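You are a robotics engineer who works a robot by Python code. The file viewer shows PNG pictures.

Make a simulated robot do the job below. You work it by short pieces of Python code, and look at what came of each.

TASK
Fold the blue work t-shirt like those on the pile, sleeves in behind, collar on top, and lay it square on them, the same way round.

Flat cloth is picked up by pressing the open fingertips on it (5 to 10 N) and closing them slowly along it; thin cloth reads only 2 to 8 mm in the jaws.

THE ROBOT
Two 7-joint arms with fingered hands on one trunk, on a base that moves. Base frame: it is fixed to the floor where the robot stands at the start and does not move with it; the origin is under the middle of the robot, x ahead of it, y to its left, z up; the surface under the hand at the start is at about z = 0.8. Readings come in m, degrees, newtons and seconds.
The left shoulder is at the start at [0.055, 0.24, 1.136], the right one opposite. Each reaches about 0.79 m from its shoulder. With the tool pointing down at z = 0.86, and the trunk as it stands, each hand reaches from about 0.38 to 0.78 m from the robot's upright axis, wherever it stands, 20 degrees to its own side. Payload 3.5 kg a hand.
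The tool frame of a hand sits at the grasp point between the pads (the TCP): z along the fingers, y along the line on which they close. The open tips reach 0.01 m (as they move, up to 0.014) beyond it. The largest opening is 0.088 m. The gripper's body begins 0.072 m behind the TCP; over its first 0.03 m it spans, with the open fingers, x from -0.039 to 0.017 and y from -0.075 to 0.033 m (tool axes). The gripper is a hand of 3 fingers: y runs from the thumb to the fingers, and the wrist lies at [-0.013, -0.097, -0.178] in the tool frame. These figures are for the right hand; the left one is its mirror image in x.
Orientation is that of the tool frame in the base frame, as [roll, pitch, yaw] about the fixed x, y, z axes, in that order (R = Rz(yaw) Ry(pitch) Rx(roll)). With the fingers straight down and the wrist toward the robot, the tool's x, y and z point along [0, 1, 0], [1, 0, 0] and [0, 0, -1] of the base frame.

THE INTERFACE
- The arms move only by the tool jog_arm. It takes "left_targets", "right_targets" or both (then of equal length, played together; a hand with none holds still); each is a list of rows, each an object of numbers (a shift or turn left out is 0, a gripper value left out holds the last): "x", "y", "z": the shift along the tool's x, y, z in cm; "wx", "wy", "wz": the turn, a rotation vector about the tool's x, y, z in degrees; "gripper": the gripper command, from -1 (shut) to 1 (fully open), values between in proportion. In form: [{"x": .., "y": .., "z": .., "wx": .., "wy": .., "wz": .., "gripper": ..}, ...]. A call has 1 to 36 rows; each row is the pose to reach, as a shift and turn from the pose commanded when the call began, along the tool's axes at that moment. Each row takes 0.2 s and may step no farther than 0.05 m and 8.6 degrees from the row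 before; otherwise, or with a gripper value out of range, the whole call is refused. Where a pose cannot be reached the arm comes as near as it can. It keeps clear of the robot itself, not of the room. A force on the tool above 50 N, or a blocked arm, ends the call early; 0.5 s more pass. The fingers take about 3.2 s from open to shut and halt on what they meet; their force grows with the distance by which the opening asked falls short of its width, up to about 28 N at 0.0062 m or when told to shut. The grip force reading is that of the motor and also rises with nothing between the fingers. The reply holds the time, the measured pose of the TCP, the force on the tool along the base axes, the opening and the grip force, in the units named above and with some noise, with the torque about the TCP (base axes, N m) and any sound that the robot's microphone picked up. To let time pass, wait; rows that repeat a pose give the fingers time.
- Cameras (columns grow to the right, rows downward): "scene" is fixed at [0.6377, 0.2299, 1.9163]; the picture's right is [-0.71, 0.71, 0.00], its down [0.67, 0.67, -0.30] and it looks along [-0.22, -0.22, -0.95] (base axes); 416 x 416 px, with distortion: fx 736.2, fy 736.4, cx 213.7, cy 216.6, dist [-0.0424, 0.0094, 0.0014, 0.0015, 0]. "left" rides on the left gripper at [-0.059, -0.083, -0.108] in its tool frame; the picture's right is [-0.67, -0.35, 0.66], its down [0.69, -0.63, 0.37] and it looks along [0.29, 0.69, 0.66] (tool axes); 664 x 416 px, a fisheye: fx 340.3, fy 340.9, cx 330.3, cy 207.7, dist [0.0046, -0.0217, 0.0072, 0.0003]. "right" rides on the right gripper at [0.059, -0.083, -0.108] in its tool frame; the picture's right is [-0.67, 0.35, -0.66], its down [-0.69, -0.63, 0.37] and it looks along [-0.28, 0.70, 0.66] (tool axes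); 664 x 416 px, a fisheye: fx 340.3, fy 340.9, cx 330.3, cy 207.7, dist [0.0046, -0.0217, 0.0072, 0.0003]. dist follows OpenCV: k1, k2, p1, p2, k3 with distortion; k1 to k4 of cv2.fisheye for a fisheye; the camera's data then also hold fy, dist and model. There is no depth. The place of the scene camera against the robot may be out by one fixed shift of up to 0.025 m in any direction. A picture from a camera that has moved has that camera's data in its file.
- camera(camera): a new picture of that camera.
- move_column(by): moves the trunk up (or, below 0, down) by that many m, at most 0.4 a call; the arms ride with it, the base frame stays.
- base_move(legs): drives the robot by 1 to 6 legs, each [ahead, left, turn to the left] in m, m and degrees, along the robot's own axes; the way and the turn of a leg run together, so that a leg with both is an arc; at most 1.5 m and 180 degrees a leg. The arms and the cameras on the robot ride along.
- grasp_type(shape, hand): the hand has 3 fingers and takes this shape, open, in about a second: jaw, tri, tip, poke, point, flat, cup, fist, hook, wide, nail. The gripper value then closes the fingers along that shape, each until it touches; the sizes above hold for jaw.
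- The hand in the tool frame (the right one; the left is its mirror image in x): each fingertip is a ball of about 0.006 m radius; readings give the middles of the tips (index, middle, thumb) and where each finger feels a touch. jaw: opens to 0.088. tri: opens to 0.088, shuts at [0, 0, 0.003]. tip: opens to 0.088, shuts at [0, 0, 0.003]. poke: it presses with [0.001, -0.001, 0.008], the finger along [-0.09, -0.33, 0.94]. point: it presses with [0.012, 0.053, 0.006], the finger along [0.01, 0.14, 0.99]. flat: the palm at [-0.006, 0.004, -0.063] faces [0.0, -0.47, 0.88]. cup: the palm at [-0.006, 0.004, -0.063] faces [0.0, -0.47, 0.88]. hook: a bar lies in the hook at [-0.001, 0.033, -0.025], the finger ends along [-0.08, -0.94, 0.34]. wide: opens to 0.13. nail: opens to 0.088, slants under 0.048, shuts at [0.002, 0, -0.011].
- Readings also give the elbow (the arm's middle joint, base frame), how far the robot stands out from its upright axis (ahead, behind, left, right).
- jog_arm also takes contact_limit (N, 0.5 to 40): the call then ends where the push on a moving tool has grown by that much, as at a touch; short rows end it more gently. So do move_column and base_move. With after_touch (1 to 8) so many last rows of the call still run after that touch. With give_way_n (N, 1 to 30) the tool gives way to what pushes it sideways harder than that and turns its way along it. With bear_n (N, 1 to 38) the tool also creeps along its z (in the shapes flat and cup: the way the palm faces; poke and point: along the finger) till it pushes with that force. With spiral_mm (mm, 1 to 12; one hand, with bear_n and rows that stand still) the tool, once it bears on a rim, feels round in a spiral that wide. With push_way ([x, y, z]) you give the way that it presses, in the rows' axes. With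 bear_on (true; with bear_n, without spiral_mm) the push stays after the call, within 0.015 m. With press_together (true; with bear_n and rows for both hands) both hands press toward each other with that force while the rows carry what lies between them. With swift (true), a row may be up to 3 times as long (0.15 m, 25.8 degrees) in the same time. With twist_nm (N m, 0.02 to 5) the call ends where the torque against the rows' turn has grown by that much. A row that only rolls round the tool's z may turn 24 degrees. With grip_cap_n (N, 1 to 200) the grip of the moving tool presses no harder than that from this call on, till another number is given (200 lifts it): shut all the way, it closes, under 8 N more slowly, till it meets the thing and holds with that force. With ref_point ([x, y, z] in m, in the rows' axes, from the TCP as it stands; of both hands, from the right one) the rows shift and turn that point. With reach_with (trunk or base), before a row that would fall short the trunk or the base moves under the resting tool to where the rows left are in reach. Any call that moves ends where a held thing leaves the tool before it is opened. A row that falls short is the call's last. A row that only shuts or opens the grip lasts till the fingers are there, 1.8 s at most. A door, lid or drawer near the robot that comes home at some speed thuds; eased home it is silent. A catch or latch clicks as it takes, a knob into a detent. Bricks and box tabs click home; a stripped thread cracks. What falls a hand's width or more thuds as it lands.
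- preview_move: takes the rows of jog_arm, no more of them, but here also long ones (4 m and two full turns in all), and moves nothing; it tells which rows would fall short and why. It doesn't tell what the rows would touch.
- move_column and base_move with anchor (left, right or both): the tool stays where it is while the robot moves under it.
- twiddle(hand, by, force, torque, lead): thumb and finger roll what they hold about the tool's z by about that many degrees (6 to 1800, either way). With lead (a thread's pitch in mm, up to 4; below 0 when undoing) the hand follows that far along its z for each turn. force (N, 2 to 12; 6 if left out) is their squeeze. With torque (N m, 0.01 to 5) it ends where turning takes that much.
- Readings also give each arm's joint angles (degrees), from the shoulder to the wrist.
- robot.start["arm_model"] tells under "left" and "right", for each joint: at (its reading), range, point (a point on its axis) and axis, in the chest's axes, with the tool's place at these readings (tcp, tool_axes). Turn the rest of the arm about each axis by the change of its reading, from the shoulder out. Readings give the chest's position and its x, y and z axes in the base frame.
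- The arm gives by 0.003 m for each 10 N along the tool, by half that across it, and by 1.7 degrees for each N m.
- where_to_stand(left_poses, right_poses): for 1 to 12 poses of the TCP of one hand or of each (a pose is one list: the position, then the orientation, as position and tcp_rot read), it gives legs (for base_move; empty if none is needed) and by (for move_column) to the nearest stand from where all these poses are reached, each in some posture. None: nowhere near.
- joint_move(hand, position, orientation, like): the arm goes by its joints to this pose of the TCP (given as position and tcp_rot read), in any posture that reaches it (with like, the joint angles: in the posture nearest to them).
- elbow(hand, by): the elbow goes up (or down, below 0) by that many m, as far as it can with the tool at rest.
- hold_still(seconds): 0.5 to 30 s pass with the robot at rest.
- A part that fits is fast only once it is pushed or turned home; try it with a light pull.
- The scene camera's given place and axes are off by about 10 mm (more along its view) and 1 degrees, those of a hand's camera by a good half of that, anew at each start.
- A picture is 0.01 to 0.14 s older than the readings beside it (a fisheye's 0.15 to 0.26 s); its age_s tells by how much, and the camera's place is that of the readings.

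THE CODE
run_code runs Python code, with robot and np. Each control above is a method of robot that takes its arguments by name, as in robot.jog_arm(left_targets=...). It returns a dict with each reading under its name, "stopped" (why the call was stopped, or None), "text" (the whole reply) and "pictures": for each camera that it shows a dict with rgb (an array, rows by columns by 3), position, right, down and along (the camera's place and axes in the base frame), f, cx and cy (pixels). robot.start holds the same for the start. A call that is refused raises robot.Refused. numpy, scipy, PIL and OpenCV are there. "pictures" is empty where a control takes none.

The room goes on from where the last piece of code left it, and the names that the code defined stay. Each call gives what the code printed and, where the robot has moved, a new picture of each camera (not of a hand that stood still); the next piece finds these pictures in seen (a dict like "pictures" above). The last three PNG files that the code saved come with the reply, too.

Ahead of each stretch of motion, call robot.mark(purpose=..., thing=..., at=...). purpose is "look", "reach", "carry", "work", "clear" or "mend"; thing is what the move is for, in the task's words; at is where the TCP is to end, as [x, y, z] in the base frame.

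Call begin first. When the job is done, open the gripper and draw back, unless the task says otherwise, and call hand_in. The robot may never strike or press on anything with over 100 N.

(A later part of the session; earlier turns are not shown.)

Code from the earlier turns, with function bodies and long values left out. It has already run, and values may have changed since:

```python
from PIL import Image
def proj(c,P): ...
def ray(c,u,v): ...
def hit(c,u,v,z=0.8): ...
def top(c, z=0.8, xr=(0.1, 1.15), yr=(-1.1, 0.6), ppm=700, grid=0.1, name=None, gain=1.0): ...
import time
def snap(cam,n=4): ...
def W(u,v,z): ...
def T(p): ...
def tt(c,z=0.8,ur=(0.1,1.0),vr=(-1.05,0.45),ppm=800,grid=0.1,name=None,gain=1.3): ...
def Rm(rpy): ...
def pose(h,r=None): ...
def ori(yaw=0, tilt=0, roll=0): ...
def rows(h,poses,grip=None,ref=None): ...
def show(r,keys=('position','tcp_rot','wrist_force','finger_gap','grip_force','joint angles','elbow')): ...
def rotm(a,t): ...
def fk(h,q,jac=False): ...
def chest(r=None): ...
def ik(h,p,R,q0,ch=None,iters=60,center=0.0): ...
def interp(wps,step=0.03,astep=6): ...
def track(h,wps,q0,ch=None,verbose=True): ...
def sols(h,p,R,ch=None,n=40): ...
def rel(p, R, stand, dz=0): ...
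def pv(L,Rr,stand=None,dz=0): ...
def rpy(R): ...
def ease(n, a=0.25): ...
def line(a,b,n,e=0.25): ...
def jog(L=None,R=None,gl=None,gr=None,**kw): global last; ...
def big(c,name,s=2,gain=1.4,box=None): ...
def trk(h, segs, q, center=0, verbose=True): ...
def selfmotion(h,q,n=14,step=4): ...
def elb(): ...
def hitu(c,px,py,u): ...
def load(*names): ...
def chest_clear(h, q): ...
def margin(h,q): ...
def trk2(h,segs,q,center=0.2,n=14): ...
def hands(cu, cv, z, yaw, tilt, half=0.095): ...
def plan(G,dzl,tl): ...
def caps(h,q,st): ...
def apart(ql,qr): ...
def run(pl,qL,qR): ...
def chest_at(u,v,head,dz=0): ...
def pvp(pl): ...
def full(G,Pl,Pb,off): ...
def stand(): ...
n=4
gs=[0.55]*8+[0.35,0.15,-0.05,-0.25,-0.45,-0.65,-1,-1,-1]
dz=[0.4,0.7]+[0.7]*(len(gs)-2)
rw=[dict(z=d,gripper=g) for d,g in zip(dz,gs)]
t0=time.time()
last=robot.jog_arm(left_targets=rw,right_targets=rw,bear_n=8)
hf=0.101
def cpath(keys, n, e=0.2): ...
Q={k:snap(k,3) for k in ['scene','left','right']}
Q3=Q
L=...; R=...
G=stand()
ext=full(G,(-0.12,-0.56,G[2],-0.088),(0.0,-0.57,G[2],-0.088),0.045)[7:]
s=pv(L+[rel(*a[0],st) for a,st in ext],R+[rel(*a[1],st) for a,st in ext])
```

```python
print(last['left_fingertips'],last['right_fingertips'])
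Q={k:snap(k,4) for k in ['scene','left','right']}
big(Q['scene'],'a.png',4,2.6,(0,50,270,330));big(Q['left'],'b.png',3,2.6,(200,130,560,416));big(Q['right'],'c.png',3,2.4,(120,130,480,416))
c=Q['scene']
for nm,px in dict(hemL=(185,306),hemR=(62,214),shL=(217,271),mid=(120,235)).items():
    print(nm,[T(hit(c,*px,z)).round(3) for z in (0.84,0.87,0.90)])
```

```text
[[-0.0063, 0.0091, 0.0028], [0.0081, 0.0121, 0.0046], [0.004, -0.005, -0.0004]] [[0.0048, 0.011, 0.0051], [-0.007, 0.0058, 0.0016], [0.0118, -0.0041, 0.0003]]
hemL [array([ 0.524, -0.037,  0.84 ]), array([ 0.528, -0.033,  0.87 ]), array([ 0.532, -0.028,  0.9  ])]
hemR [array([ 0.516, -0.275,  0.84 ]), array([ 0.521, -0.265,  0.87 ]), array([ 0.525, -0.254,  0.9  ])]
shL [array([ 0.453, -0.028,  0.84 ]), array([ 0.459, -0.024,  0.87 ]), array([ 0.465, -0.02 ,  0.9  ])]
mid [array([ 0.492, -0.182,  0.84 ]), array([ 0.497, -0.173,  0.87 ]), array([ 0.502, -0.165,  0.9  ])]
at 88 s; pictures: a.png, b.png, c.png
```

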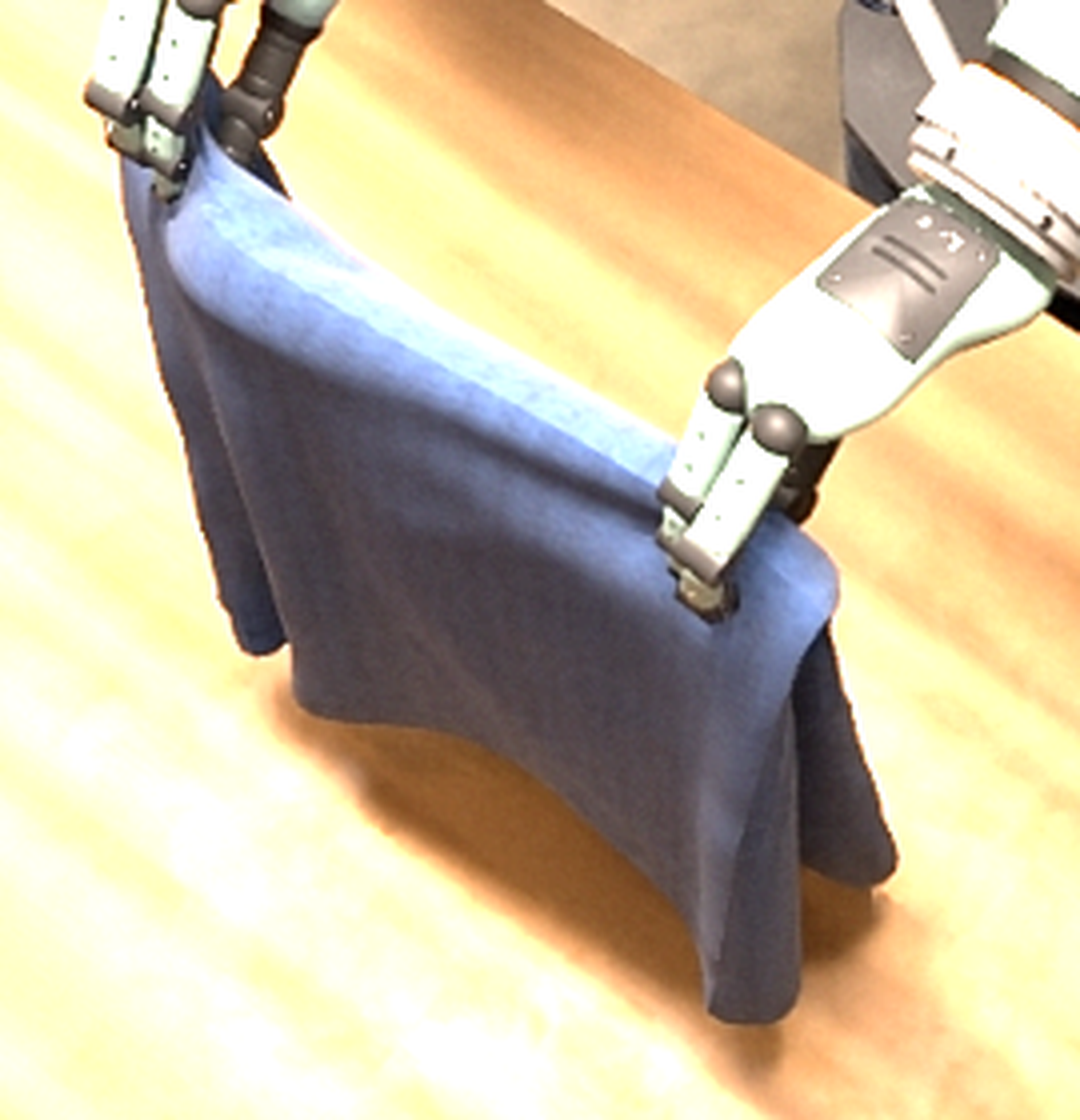

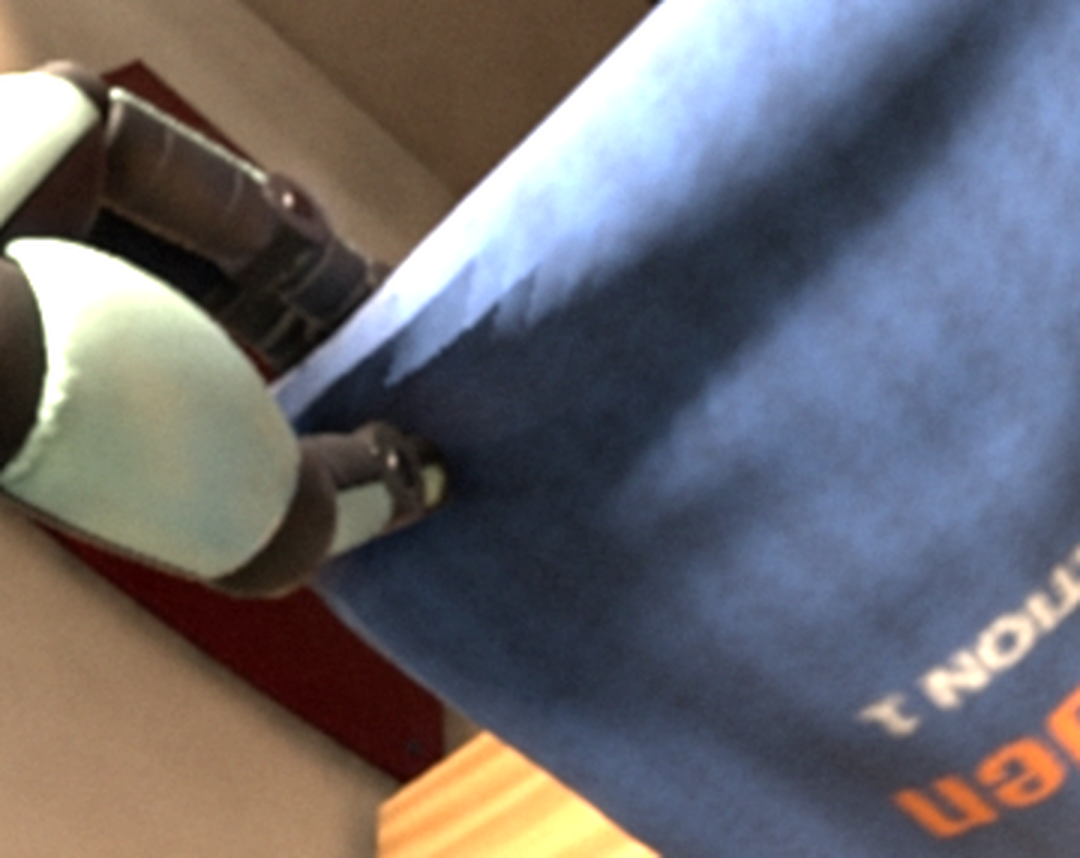

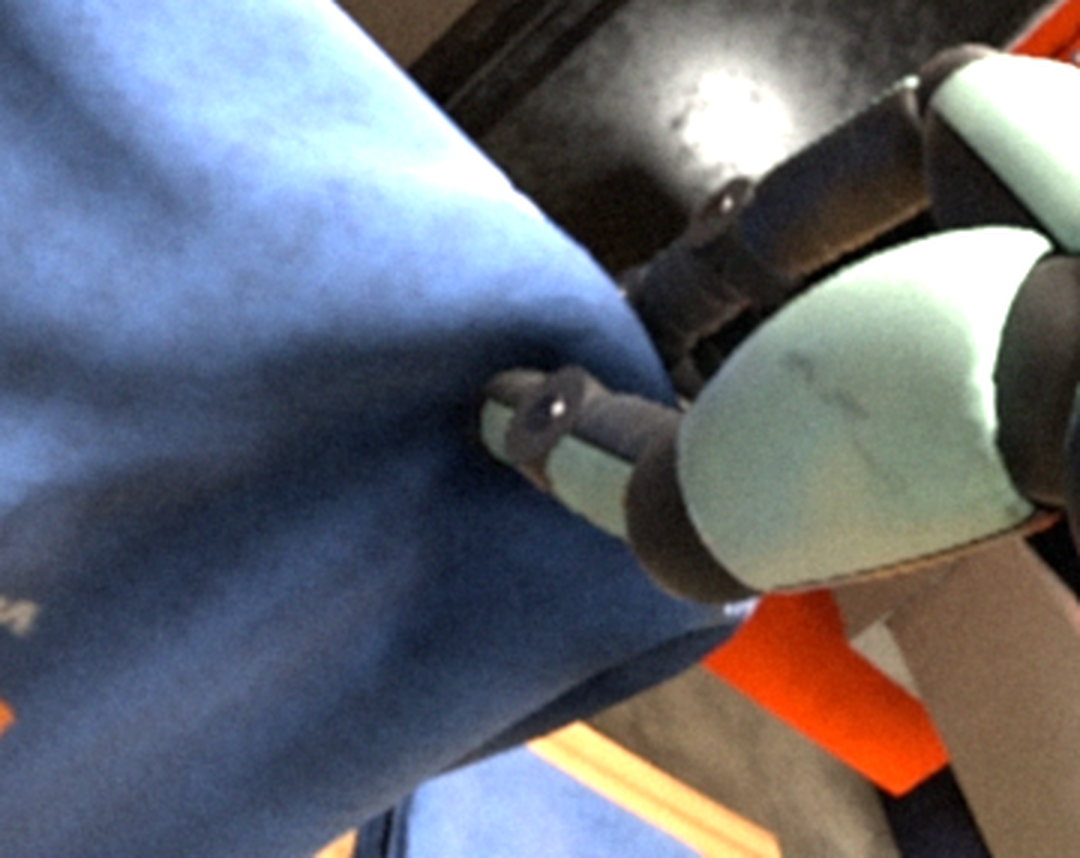

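```python
ims=[np.array(tt(Q3[k],z=0.852,ur=(0.35,0.85),vr=(-0.88,-0.38),ppm=1300,grid=0.05,gain=1.7)) for k in ['left','right']]
Image.fromarray(np.hstack(ims)).save('a.png')
hf=0.0985
hl,hr=hands(0.456,-0.167,1.175,-3.6,34,hf)
jog(line(pose('left'),hl,2),line(pose('right'),hr,2))
print(last['right_fingertips'])
t0=time.time()
last=robot.base_move(legs=[[-0.08,-0.17,0],[-0.022,-0.263,0]])
show(last);elb();print(stand(),last['right_fingertips'],time.time()-t0,[l for l in last['text'].split('\n') if 'lean' in l or 'bump' in l])
```

```text
t 89.0 stopped None
left uvz [ 0.4617 -0.0686  1.1751] {'tcp_rot': [145.9, -0.3, 96.2], 'wrist_force': [1.1, -1.5, -2.1], 'finger_gap': 0.0063, 'grip_force': 28.2, 'joint angles': [129.2, 60.2, -63.0, 125.3, 99.5, -120.0, 127.6], 'elbow': [0.258, 0.288, 1.226]} Fuv [ 0.8 -1.7 -2.1]
right uvz [ 0.4494 -0.2656  1.1748] {'tcp_rot': [145.9, 0.0, 96.1], 'wrist_force': [0.2, 0.3, -0.9], 'finger_gap': 0.0025, 'grip_force': 27.8, 'joint angles': [154.1, 78.4, -92.8, 133.3, -144.2, 100.8, -118.8], 'elbow': [0.292, -0.503, 1.27]} Fuv [ 0.2  0.3 -0.9]
wall 34.2
left joints allow a turn about the tool's z of: [140.0, -40.0]
right joints allow a turn about the tool's z of: [320.0, -50.0]
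stops so far: 1
[[0.0048, 0.011, 0.0051], [-0.007, 0.0058, 0.0016], [0.0118, -0.0044, 0.0006]]
t 92.5 stopped None
left uvz [ 0.3578 -0.5074  1.1749] {'tcp_rot': [145.9, -0.2, 96.6], 'wrist_force': [0.2, -1.4, -2.0], 'finger_gap': 0.0063, 'grip_force': 28.1, 'joint angles': [129.4, 60.1, -63.2, 125.2, 99.6, -120.2, 128.1], 'elbow': [0.231, -0.162, 1.227]} Fuv [-0.  -1.4 -2. ]
right uvz [ 0.3457 -0.7041  1.1749] {'tcp_rot': [146.1, -0.3, 96.3], 'wrist_force': [0.2, 0.7, -1.5], 'finger_gap': 0.0025, 'grip_force': 28.4, 'joint angles': [154.0, 78.6, -92.6, 133.1, -143.9, 100.5, -118.8], 'elbow': [0.266, -0.952, 1.269]} Fuv [ 0.3  0.7 -1.5]
left elbow [ 0.199 -0.2    1.227] out [0.52, 0.26, 0.42, 0.49] mean []
(np.float64(-0.13725898051035096), np.float64(-0.5584493282915282), -0.1999999999999993, -0.088) [[0.0048, 0.011, 0.0051], [-0.007, 0.0058, 0.0016], [0.0118, -0.0044, 0.0006]] 136.73201823234558 []
at 93 s; pictures: scene, right, left, a.png
```

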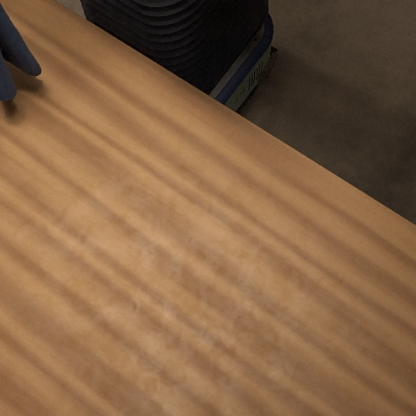

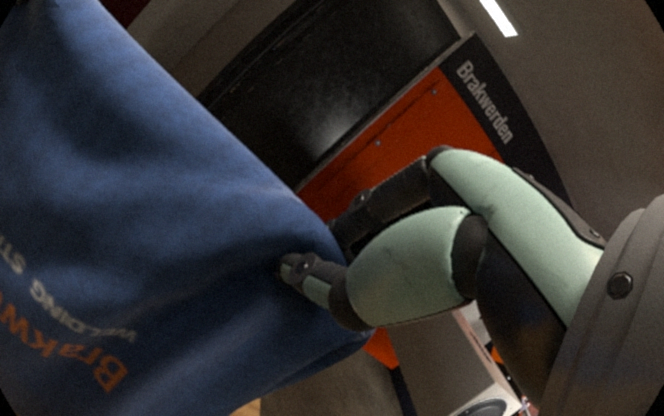

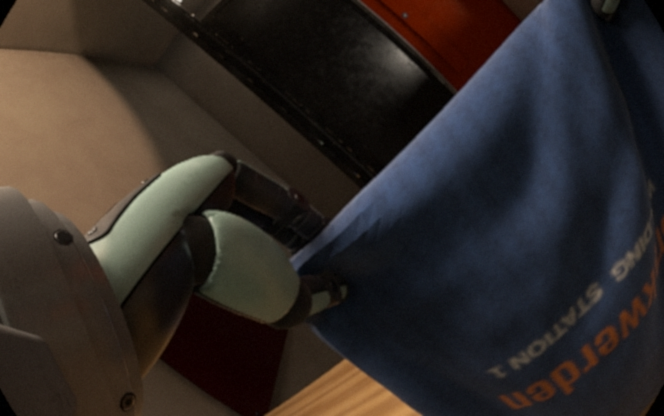

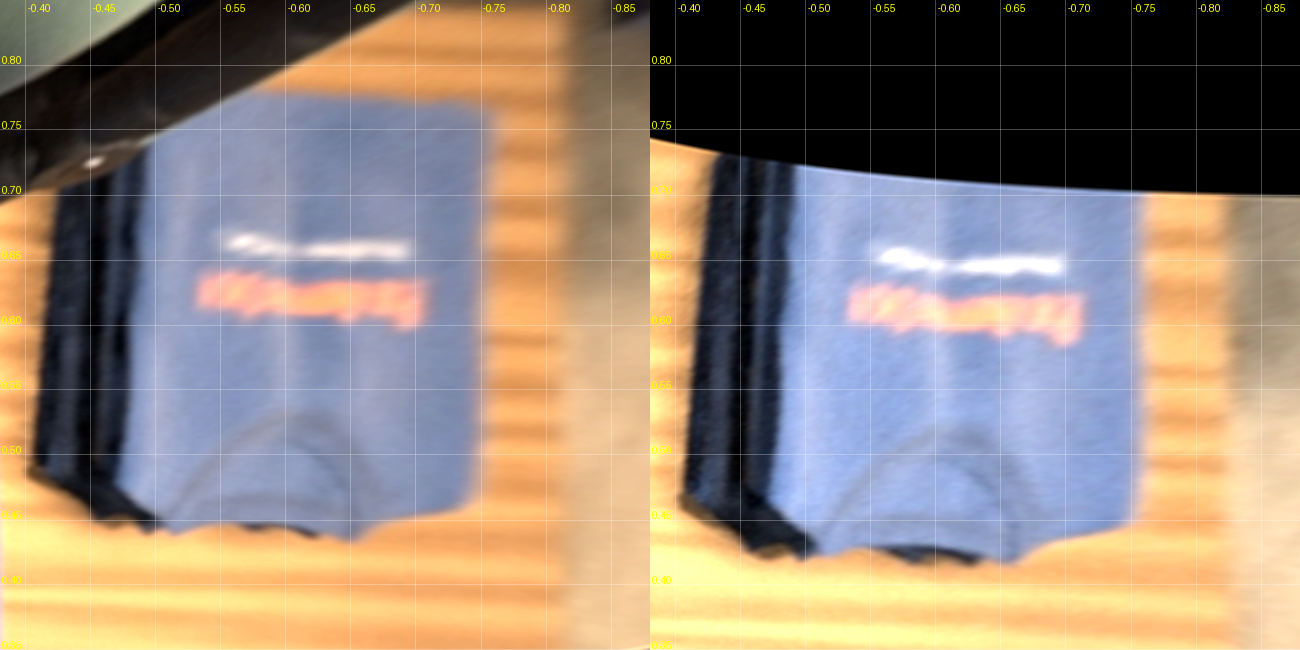

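```python
def vline(u): return -0.606-0.062*(u-0.46)
YW=-3.6
robot.mark(purpose="carry",thing="folded blue work t-shirt onto the pile",at=hands(0.748,vline(0.748),0.88,YW,0,hf)[0][0].tolist())
L,R=cpath([(0.352,-0.606,1.175,YW,34,hf),(0.353,-0.602,1.13,YW,32,hf),(0.362,vline(0.362),1.098,YW,30,hf)],6)
G=stand();Pb=(-0.003,G[1]-0.008,G[2],-0.088)
ext=[(hands(u,vline(u),z,YW,t,hf),Pb) for u,z,t in [(0.56,1.04,20),(0.64,0.965,10),(0.71,0.90,2),(0.75,0.878,0),(0.765,0.878,0)]]
s=pv(L+[rel(*a[0],st) for a,st in ext],R+[rel(*a[1],st) for a,st in ext]);print(s)
assert 'every row' in s
jog(L,R)
t0=time.time()
last=robot.base_move(legs=[[0.134,-0.008,0]])
show(last);elb();print(stand(),last['right_fingertips'],time.time()-t0,[l for l in last['text'].split('\n') if 'lean' in l or 'bump' in l])
```

```text
every row is in reach
t 94.9 stopped None
left uvz [ 0.3681 -0.5006  1.0979] {'tcp_rot': [149.8, 0.0, 96.4], 'wrist_force': [0.9, -1.4, -1.3], 'finger_gap': 0.0063, 'grip_force': 28.1, 'joint angles': [121.3, 60.2, -67.3, 131.1, 92.4, -117.5, 132.1], 'elbow': [0.245, -0.151, 1.192]} Fuv [ 0.6 -1.5 -1.3]
right uvz [ 0.3559 -0.6951  1.0983] {'tcp_rot': [149.7, 0.3, 96.7], 'wrist_force': [0.9, 0.4, -0.4], 'finger_gap': 0.0022, 'grip_force': 28.2, 'joint angles': [145.7, 75.3, -96.0, 138.5, -151.5, 99.8, -109.4], 'elbow': [0.294, -0.938, 1.254]} Fuv [ 1.   0.2 -0.4]
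wall 76.1
left joints allow a turn about the tool's z of: [150.0, -30.0]
right joints allow a turn about the tool's z of: [320.0, -50.0]
stops so far: 1
t 96.9 stopped None
left uvz [ 0.5001 -0.5083  1.098 ] {'tcp_rot': [150.0, 0.3, 96.5], 'wrist_force': [1.0, -0.7, -1.5], 'finger_gap': 0.0063, 'grip_force': 28.1, 'joint angles': [121.2, 60.4, -67.1, 131.1, 92.4, -117.2, 132.0], 'elbow': [0.375, -0.135, 1.192]} Fuv [ 0.9 -0.9 -1.5]
right uvz [ 0.4877 -0.703   1.0987] {'tcp_rot': [150.0, -0.1, 96.8], 'wrist_force': [0.1, 1.4, -2.5], 'finger_gap': 0.0022, 'grip_force': 27.8, 'joint angles': [145.6, 75.5, -95.7, 138.5, -150.9, 99.6, -109.4], 'elbow': [0.426, -0.925, 1.254]} Fuv [ 0.3  1.4 -2.5]
left elbow [ 0.346 -0.198  1.192] out [0.53, 0.26, 0.43, 0.49] mean []
(np.float64(-0.0017454085316613828), np.float64(-0.569651194634978), 0.0, -0.088) [[0.0048, 0.011, 0.0051], [-0.0065, 0.0032, 0.0011], [0.0118, -0.0044, 0.0006]] 67.06000757217407 []
at 97 s; pictures: scene, right, left
```

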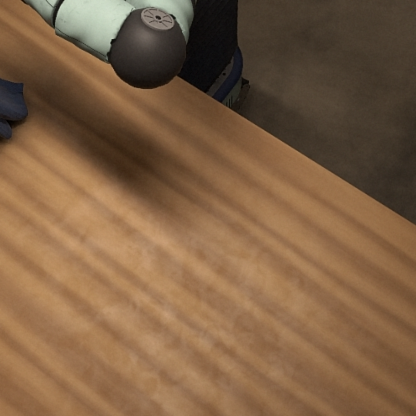

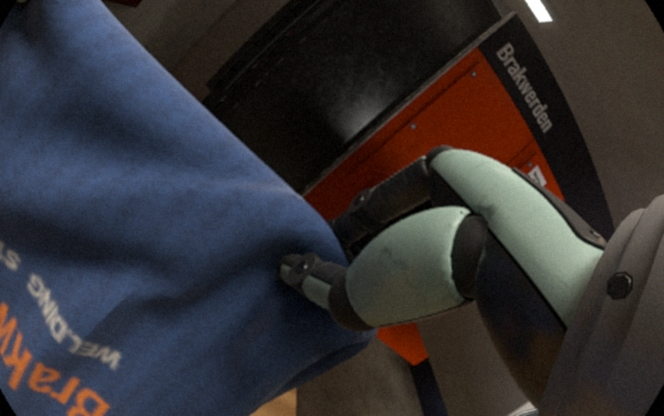

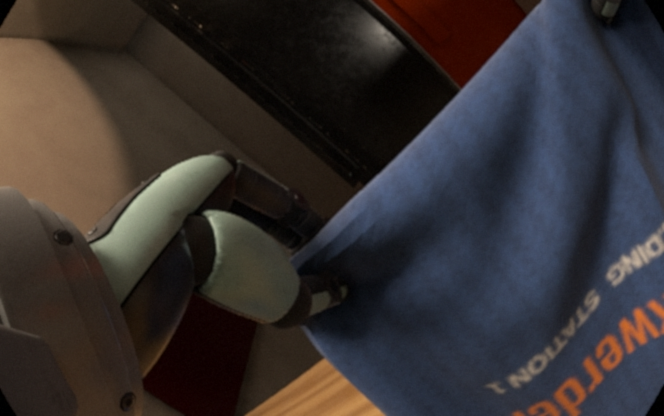

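```python
Q={k:snap(k,5) for k in ['scene']}
big(Q['scene'],'a.png',9,2.8,(0,50,90,160))
tt(Q['scene'],z=0.84,ur=(0.3,0.6),vr=(-0.6,-0.35),ppm=2500,grid=0.05,gain=2.5,name='b.png')
```

```text
at 98 s; pictures: a.png, b.png
```

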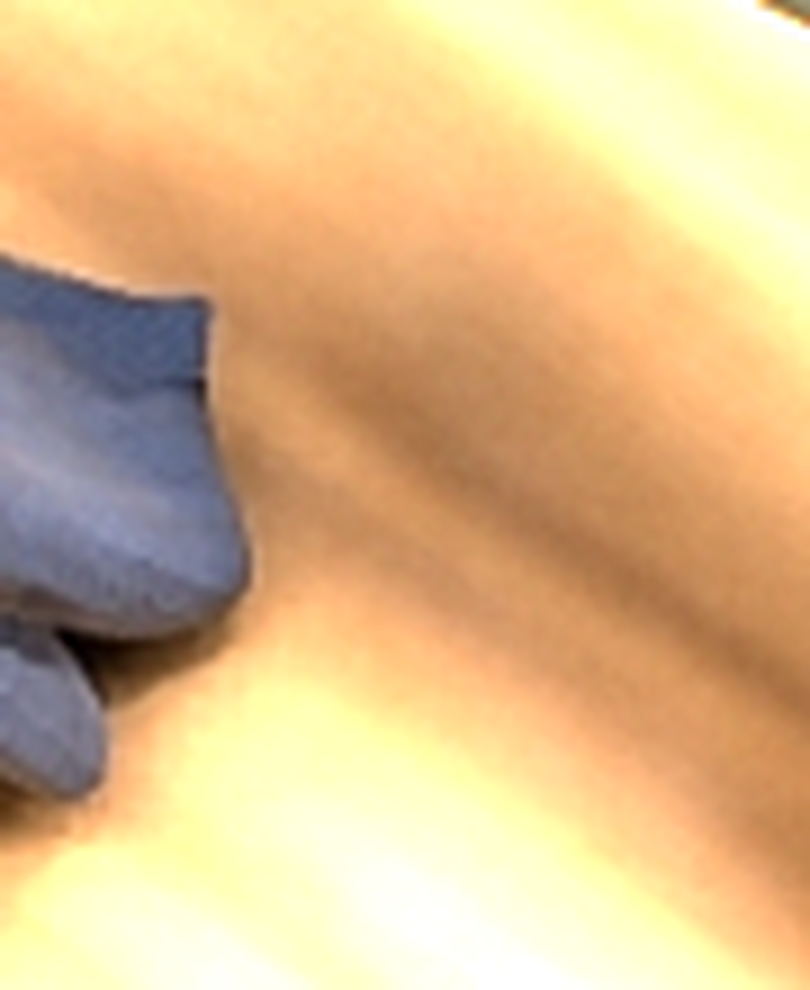

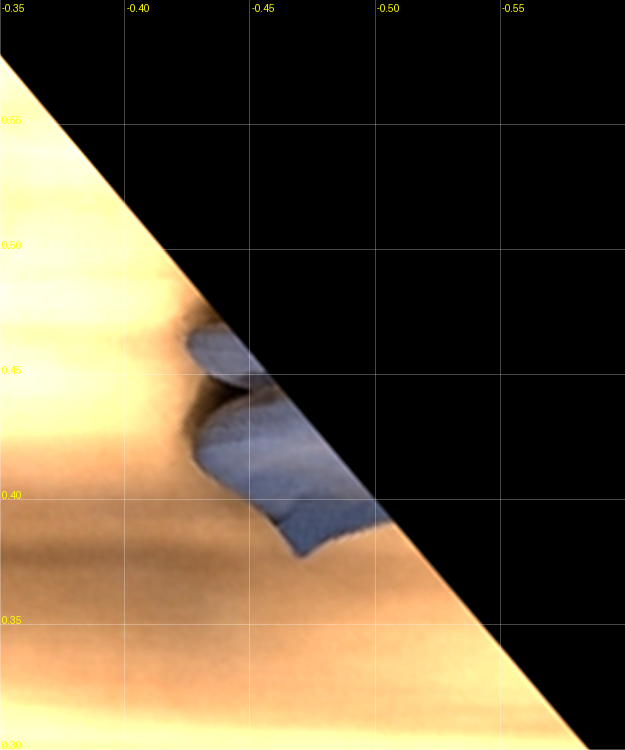

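```python
keys=[(0.494,-0.6057,1.098,YW,30,hf)]+[(u,vline(u)-0.003,z,YW,t,hf) for u,z,t in [(0.565,1.048,22),(0.64,0.985,11),(0.705,0.928,2)]]
L,R=cpath(keys,14)
e=[hands(u,vline(u)-0.003,z,YW,t,hf) for u,z,t in [(0.75,0.88,-4),(0.762,0.88,-4)]]
s=pv(L+[a[0] for a in e],R+[a[1] for a in e]);print(s)
s=pv(L,R);assert 'every row' in s
jog(L,R);print(last['left_fingertips'],last['right_fingertips'])
Q={k:snap(k,4) for k in ['scene','left','right']}
big(Q['left'],'b.png',1.7,2.2);big(Q['right'],'c.png',1.7,2.0);big(Q['scene'],'a.png',7,2.8,(0,50,90,160))
```

```text
left hand would fall short: row 16 (row 16: the arm is stretched; short by 0.012 m and 0.0 degrees; the last pose is in reach with the trunk moved by -0.05 m; with reach_with the robot looks for a place from which the rows are in reach)
t 101.5 stopped None
left uvz [ 0.7112 -0.5256  0.9284] {'tcp_rot': [177.9, 0.0, 96.4], 'wrist_force': [-0.2, 0.0, -1.1], 'finger_gap': 0.0063, 'grip_force': 28.3, 'joint angles': [102.4, 34.2, -66.5, 65.2, 82.7, -84.5, 76.9], 'elbow': [0.454, -0.222, 1.074]} Fuv [-0.2  0.  -1.1]
right uvz [ 0.6987 -0.7227  0.9278] {'tcp_rot': [178.1, 0.0, 96.6], 'wrist_force': [-0.6, 1.5, -1.6], 'finger_gap': 0.0016, 'grip_force': 27.8, 'joint angles': [115.1, 53.0, -95.8, 79.0, -123.7, 67.4, -135.4], 'elbow': [0.528, -0.836, 1.147]} Fuv [-0.3  1.6 -1.6]
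wall 141.1
left joints allow a turn about the tool's z of: [70.0, -50.0]
right joints allow a turn about the tool's z of: [80.0, -20.0]
stops so far: 1
[[-0.0051, 0.0081, 0.0037], [0.0075, 0.012, 0.0039], [0.0049, -0.0062, 0.0002]] [[0.0051, 0.0102, 0.0046], [-0.0068, 0.0038, 0.001], [0.0126, -0.0042, 0.0008]]
at 102 s; pictures: scene, right, left, b.png, c.png, a.png
```

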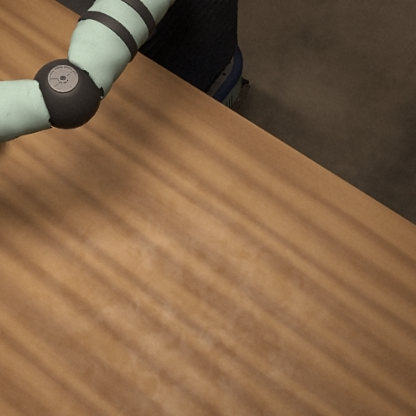

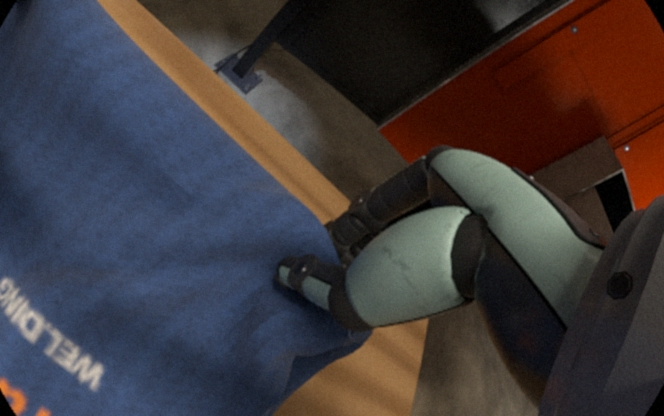

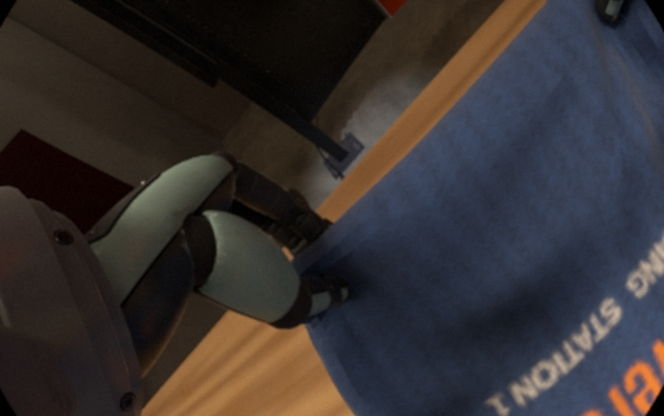

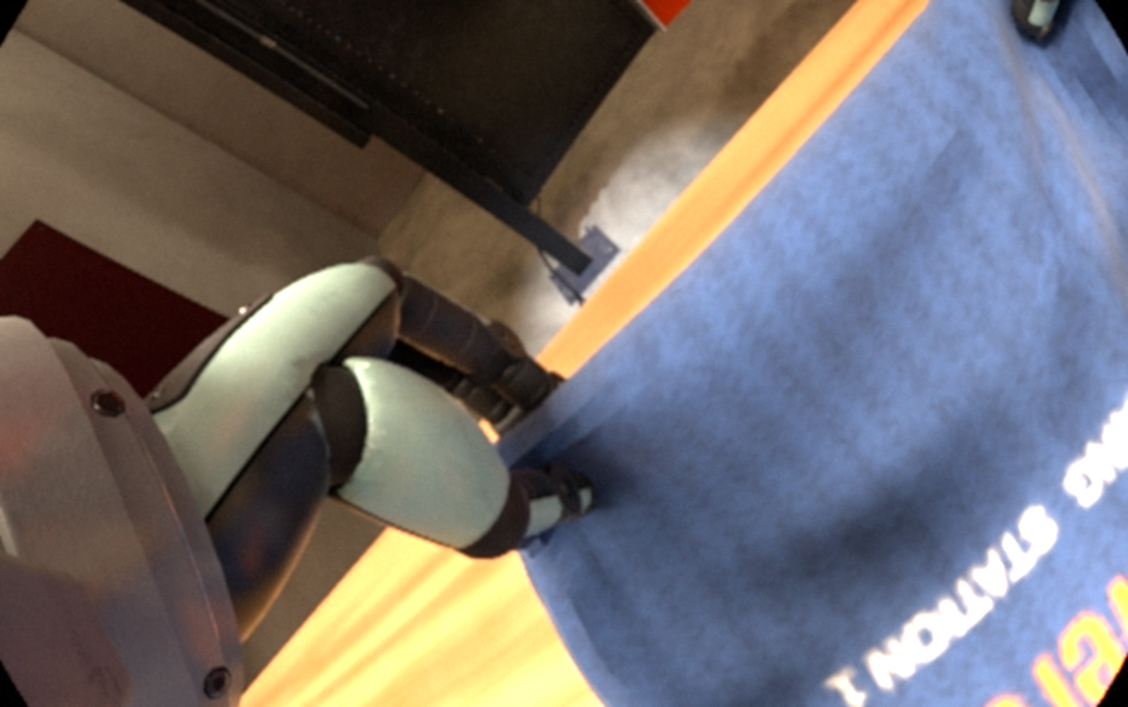

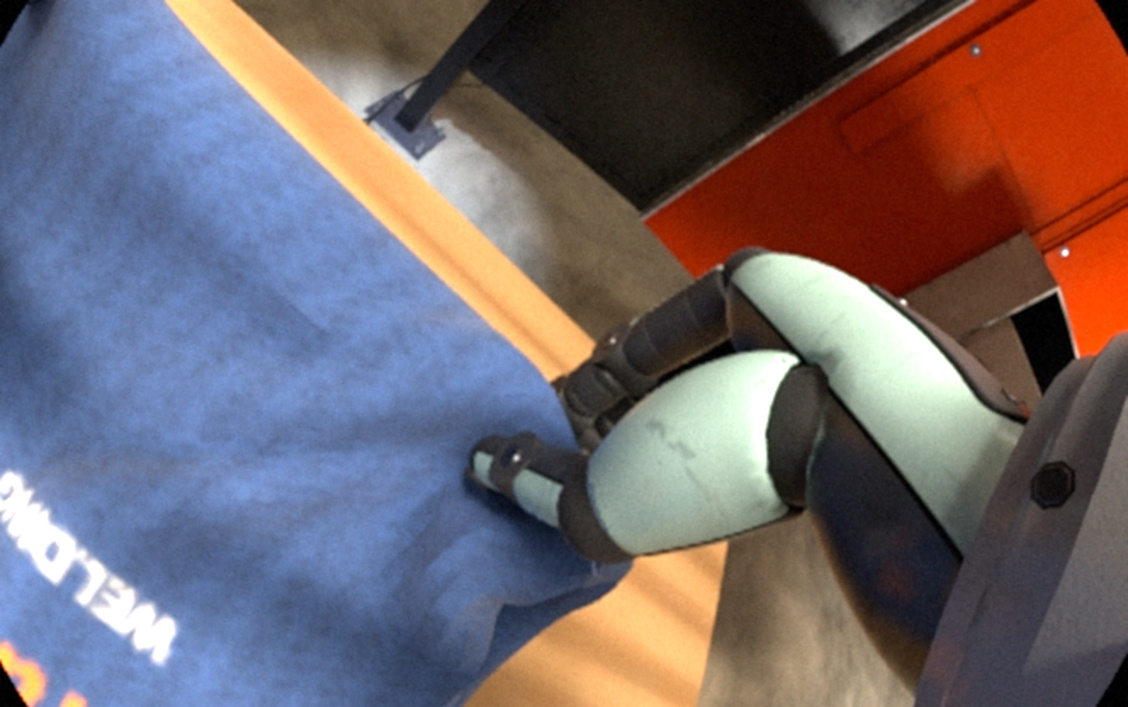

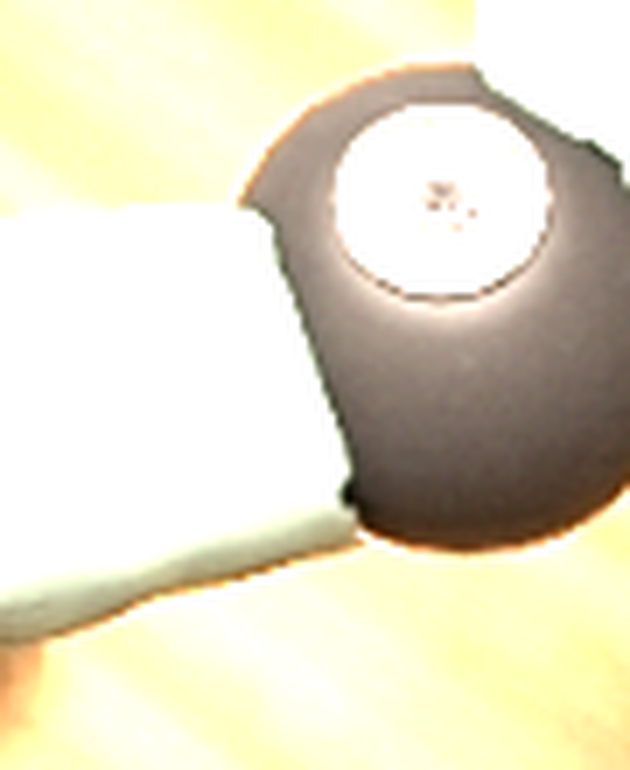

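```python
ims=[]
for z in (0.875,0.89):
    ims.append(np.hstack([np.array(tt(Q[k],z=z,ur=(0.52,0.82),vr=(-0.82,-0.42),ppm=1600,grid=0.05,gain=1.9)) for k in ['left','right']]))
Image.fromarray(np.vstack(ims)).save('a.png')
```

```text
at 102 s; pictures: a.png
```

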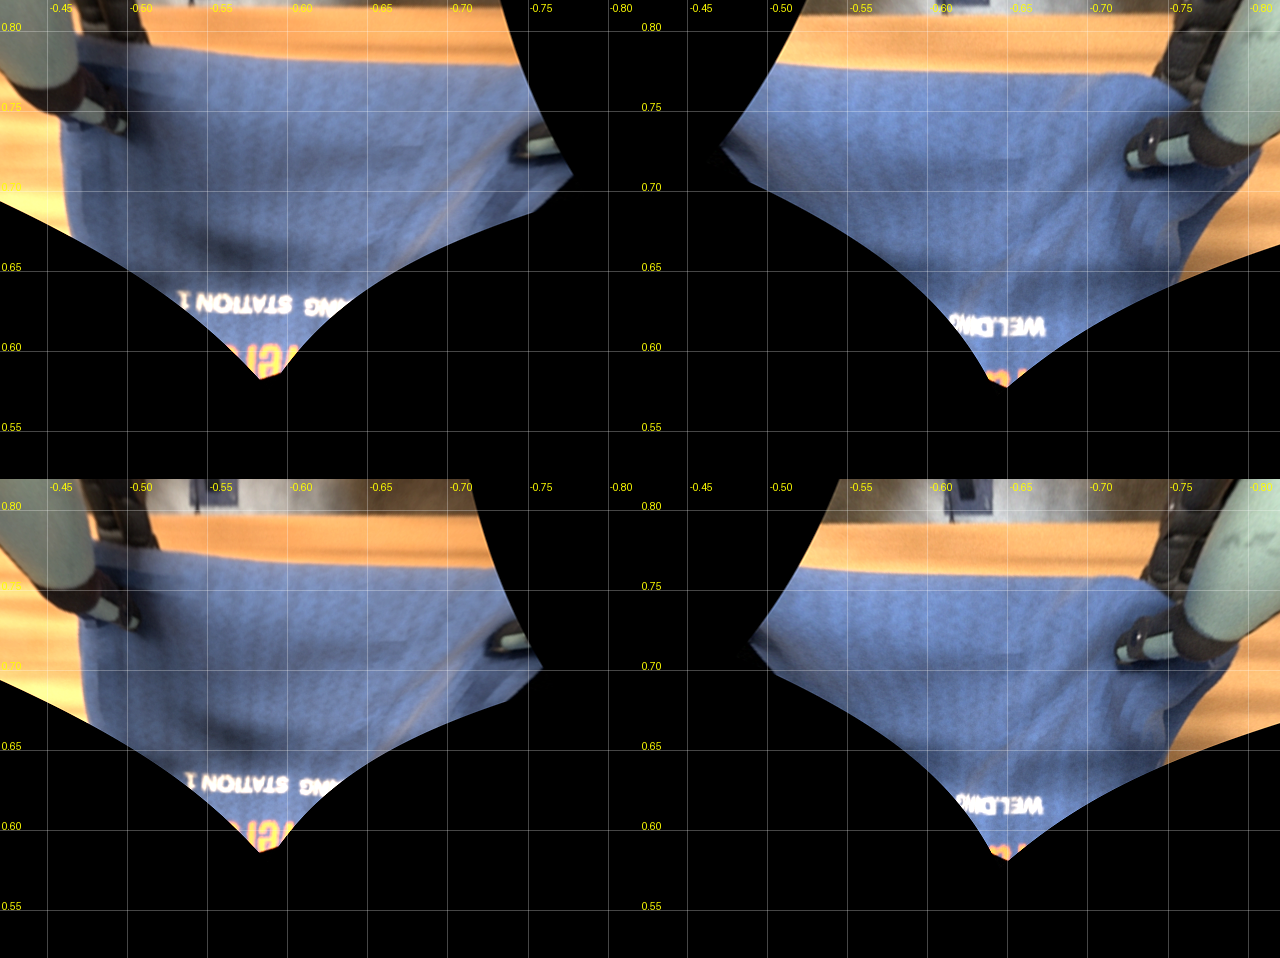

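```python
keys=[(0.705,-0.624,0.928,YW,2,hf),(0.716,-0.644,0.924,YW,1,hf),(0.731,-0.652,0.912,YW,0,hf),(0.741,-0.645,0.897,YW,-1,hf),(0.744,-0.630,0.884,YW,-2,hf)]
L,R=cpath(keys,10)
s=pv(L,R);print(s);assert 'every row' in s
jog(L,R)
Q={k:snap(k,4) for k in ['left','right']}
Image.fromarray(np.hstack([np.array(tt(Q[k],z=0.874,ur=(0.55,0.85),vr=(-0.82,-0.42),ppm=1600,grid=0.05,gain=1.9)) for k in ['left','right']])).save('a.png')
big(Q['left'],'b.png',1.7,2.2);big(Q['right'],'c.png',1.7,2.0)
```

```text
every row is in reach
t 105.7 stopped None
left uvz [ 0.751  -0.5325  0.8843] {'tcp_rot': [-177.8, 0.1, 96.2], 'wrist_force': [0.3, -2.9, 1.1], 'finger_gap': 0.0061, 'grip_force': 28.1, 'joint angles': [102.8, 20.4, -64.3, 35.5, 83.0, -75.8, 57.4], 'elbow': [0.466, -0.292, 1.056]} Fuv [-0.2 -2.9  1.1]
right uvz [ 0.7386 -0.7294  0.8843] {'tcp_rot': [-178.3, -0.1, 96.2], 'wrist_force': [0.3, 1.8, 0.9], 'finger_gap': 0.0016, 'grip_force': 28.3, 'joint angles': [109.3, 43.9, -94.6, 59.6, -116.1, 63.9, -146.7], 'elbow': [0.542, -0.797, 1.11]} Fuv [0.6 1.7 0.9]
wall 71.2
left joints allow a turn about the tool's z of: [30.0, -20.0]
right joints allow a turn about the tool's z of: [50.0, -10.0]
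stops so far: 1
at 106 s; pictures: scene, right, left, a.png, b.png, c.png
```

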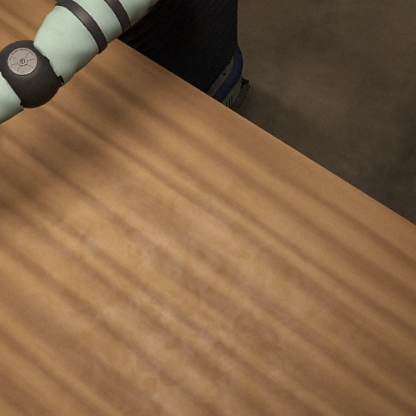

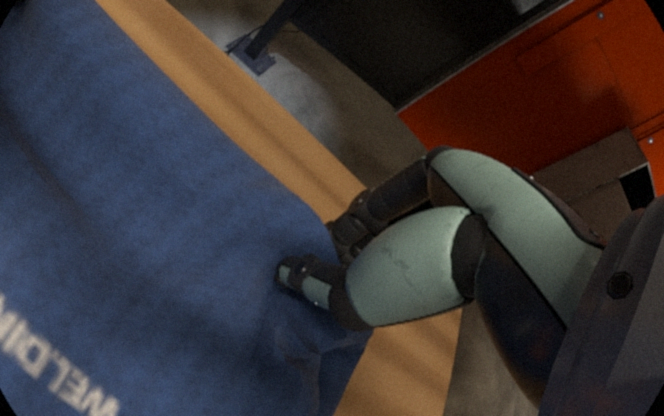

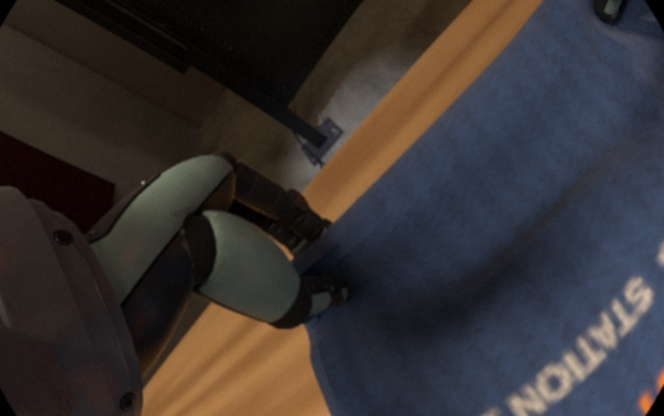

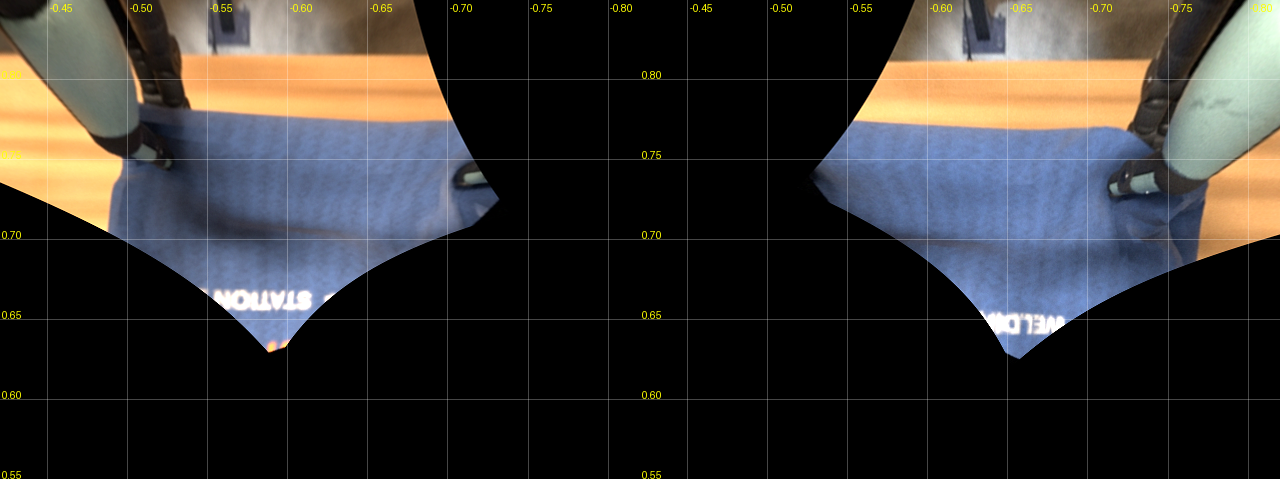

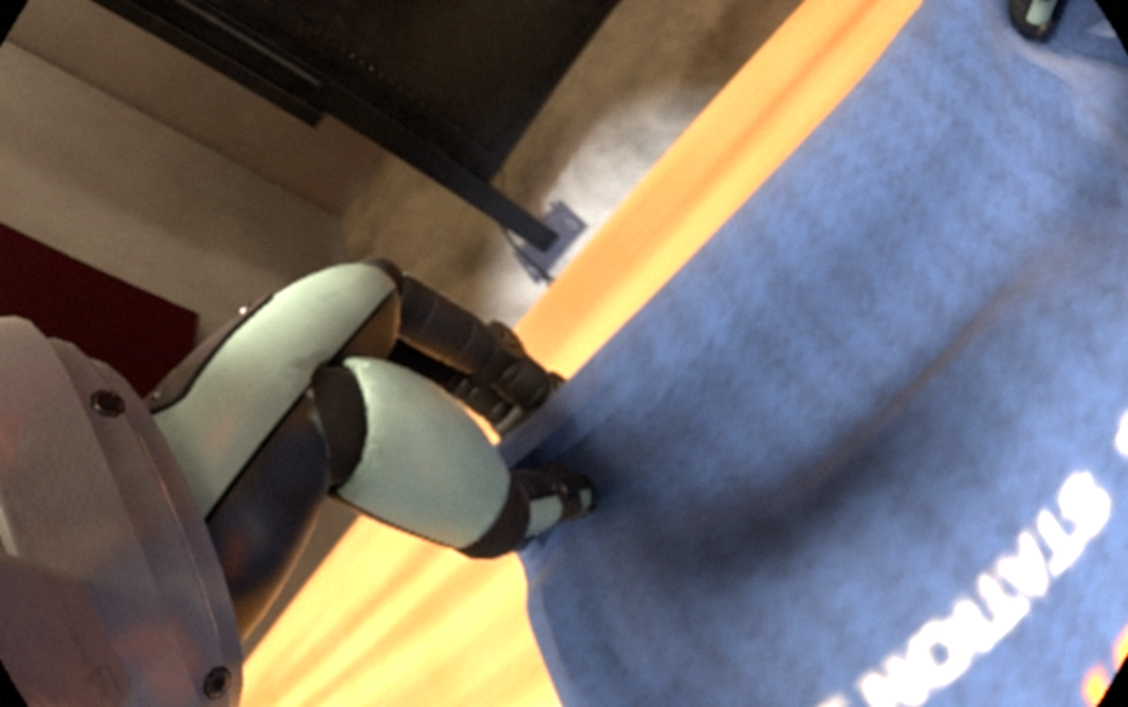

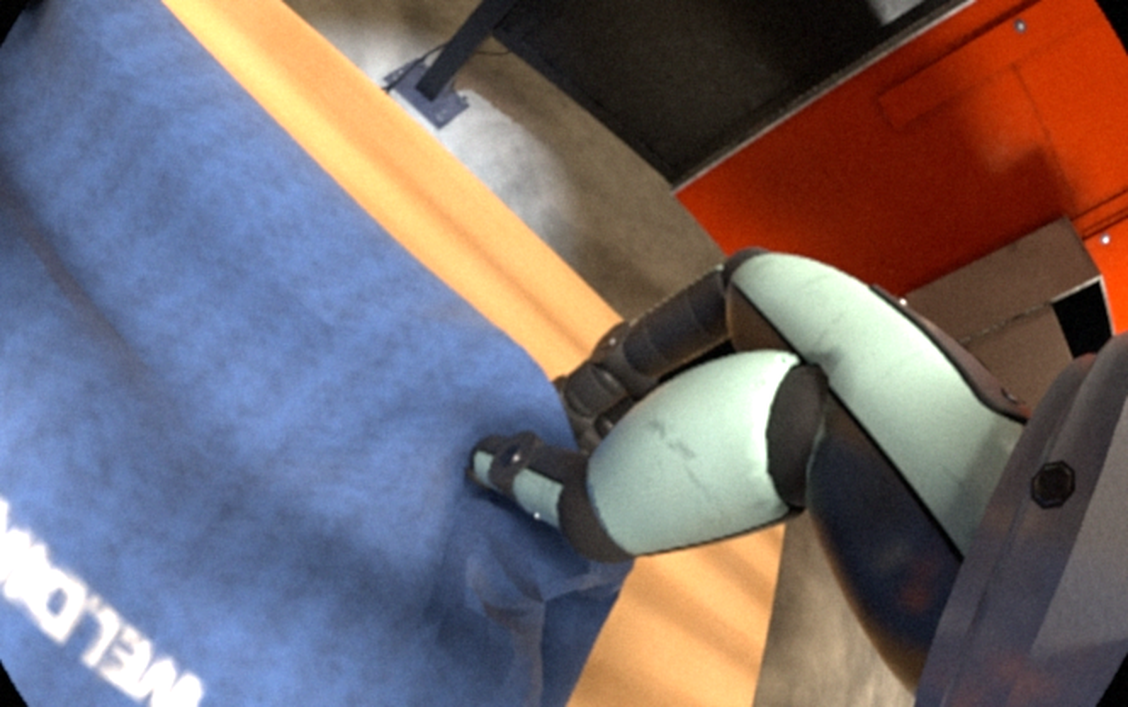

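```python
robot.mark(purpose="clear",thing="folded blue work t-shirt on the pile",at=hands(0.75,-0.63,0.95,YW,12,hf)[0][0].tolist())
seq=[(0.749,0.885,1,-0.6),(0.755,0.888,4,-0.3),(0.760,0.892,7,-0.1),(0.764,0.902,9,-0.1),(0.766,0.918,11,-0.05),(0.762,0.938,12,0.0),(0.752,0.955,12,0.1)]
Hh=[hands(u,-0.631,z,YW,t,hf) for u,z,t,g in seq];g=[a[3] for a in seq]
L=[h[0] for h in Hh];R=[h[1] for h in Hh]
s=pv(L,R);print(s);assert 'every row' in s
jog(L,R,g,g)
Q={k:snap(k,4) for k in ['left','right']}
Image.fromarray(np.hstack([np.array(tt(Q[k],z=0.872,ur=(0.5,0.85),vr=(-0.82,-0.42),ppm=1600,grid=0.05,gain=1.9)) for k in ['left','right']])).save('a.png')
big(Q['left'],'b.png',1.7,2.2);big(Q['right'],'c.png',1.7,2.0)
```

```text
every row is in reach
t 108.1 stopped None
left uvz [ 0.7566 -0.5316  0.9553] {'tcp_rot': [167.8, -0.1, 96.7], 'wrist_force': [-0.3, 0.4, -2.0], 'finger_gap': 0.0473, 'grip_force': 0.1, 'joint angles': [105.1, 31.1, -68.6, 57.0, 73.0, -73.5, 73.1], 'elbow': [0.458, -0.242, 1.083]} Fuv [-0.2  0.4 -2. ]
right uvz [ 0.7457 -0.7285  0.9547] {'tcp_rot': [168.1, 0.2, 96.4], 'wrist_force': [0.4, 0.0, -0.1], 'finger_gap': 0.0469, 'grip_force': 0.1, 'joint angles': [115.3, 50.5, -96.1, 72.2, -129.3, 60.7, -131.7], 'elbow': [0.531, -0.823, 1.146]} Fuv [ 0.4 -0.1 -0.1]
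wall 46.2
left joints allow a turn about the tool's z of: [50.0, -40.0]
right joints allow a turn about the tool's z of: [70.0, -20.0]
stops so far: 1
at 108 s; pictures: scene, right, left, a.png, b.png, c.png
```

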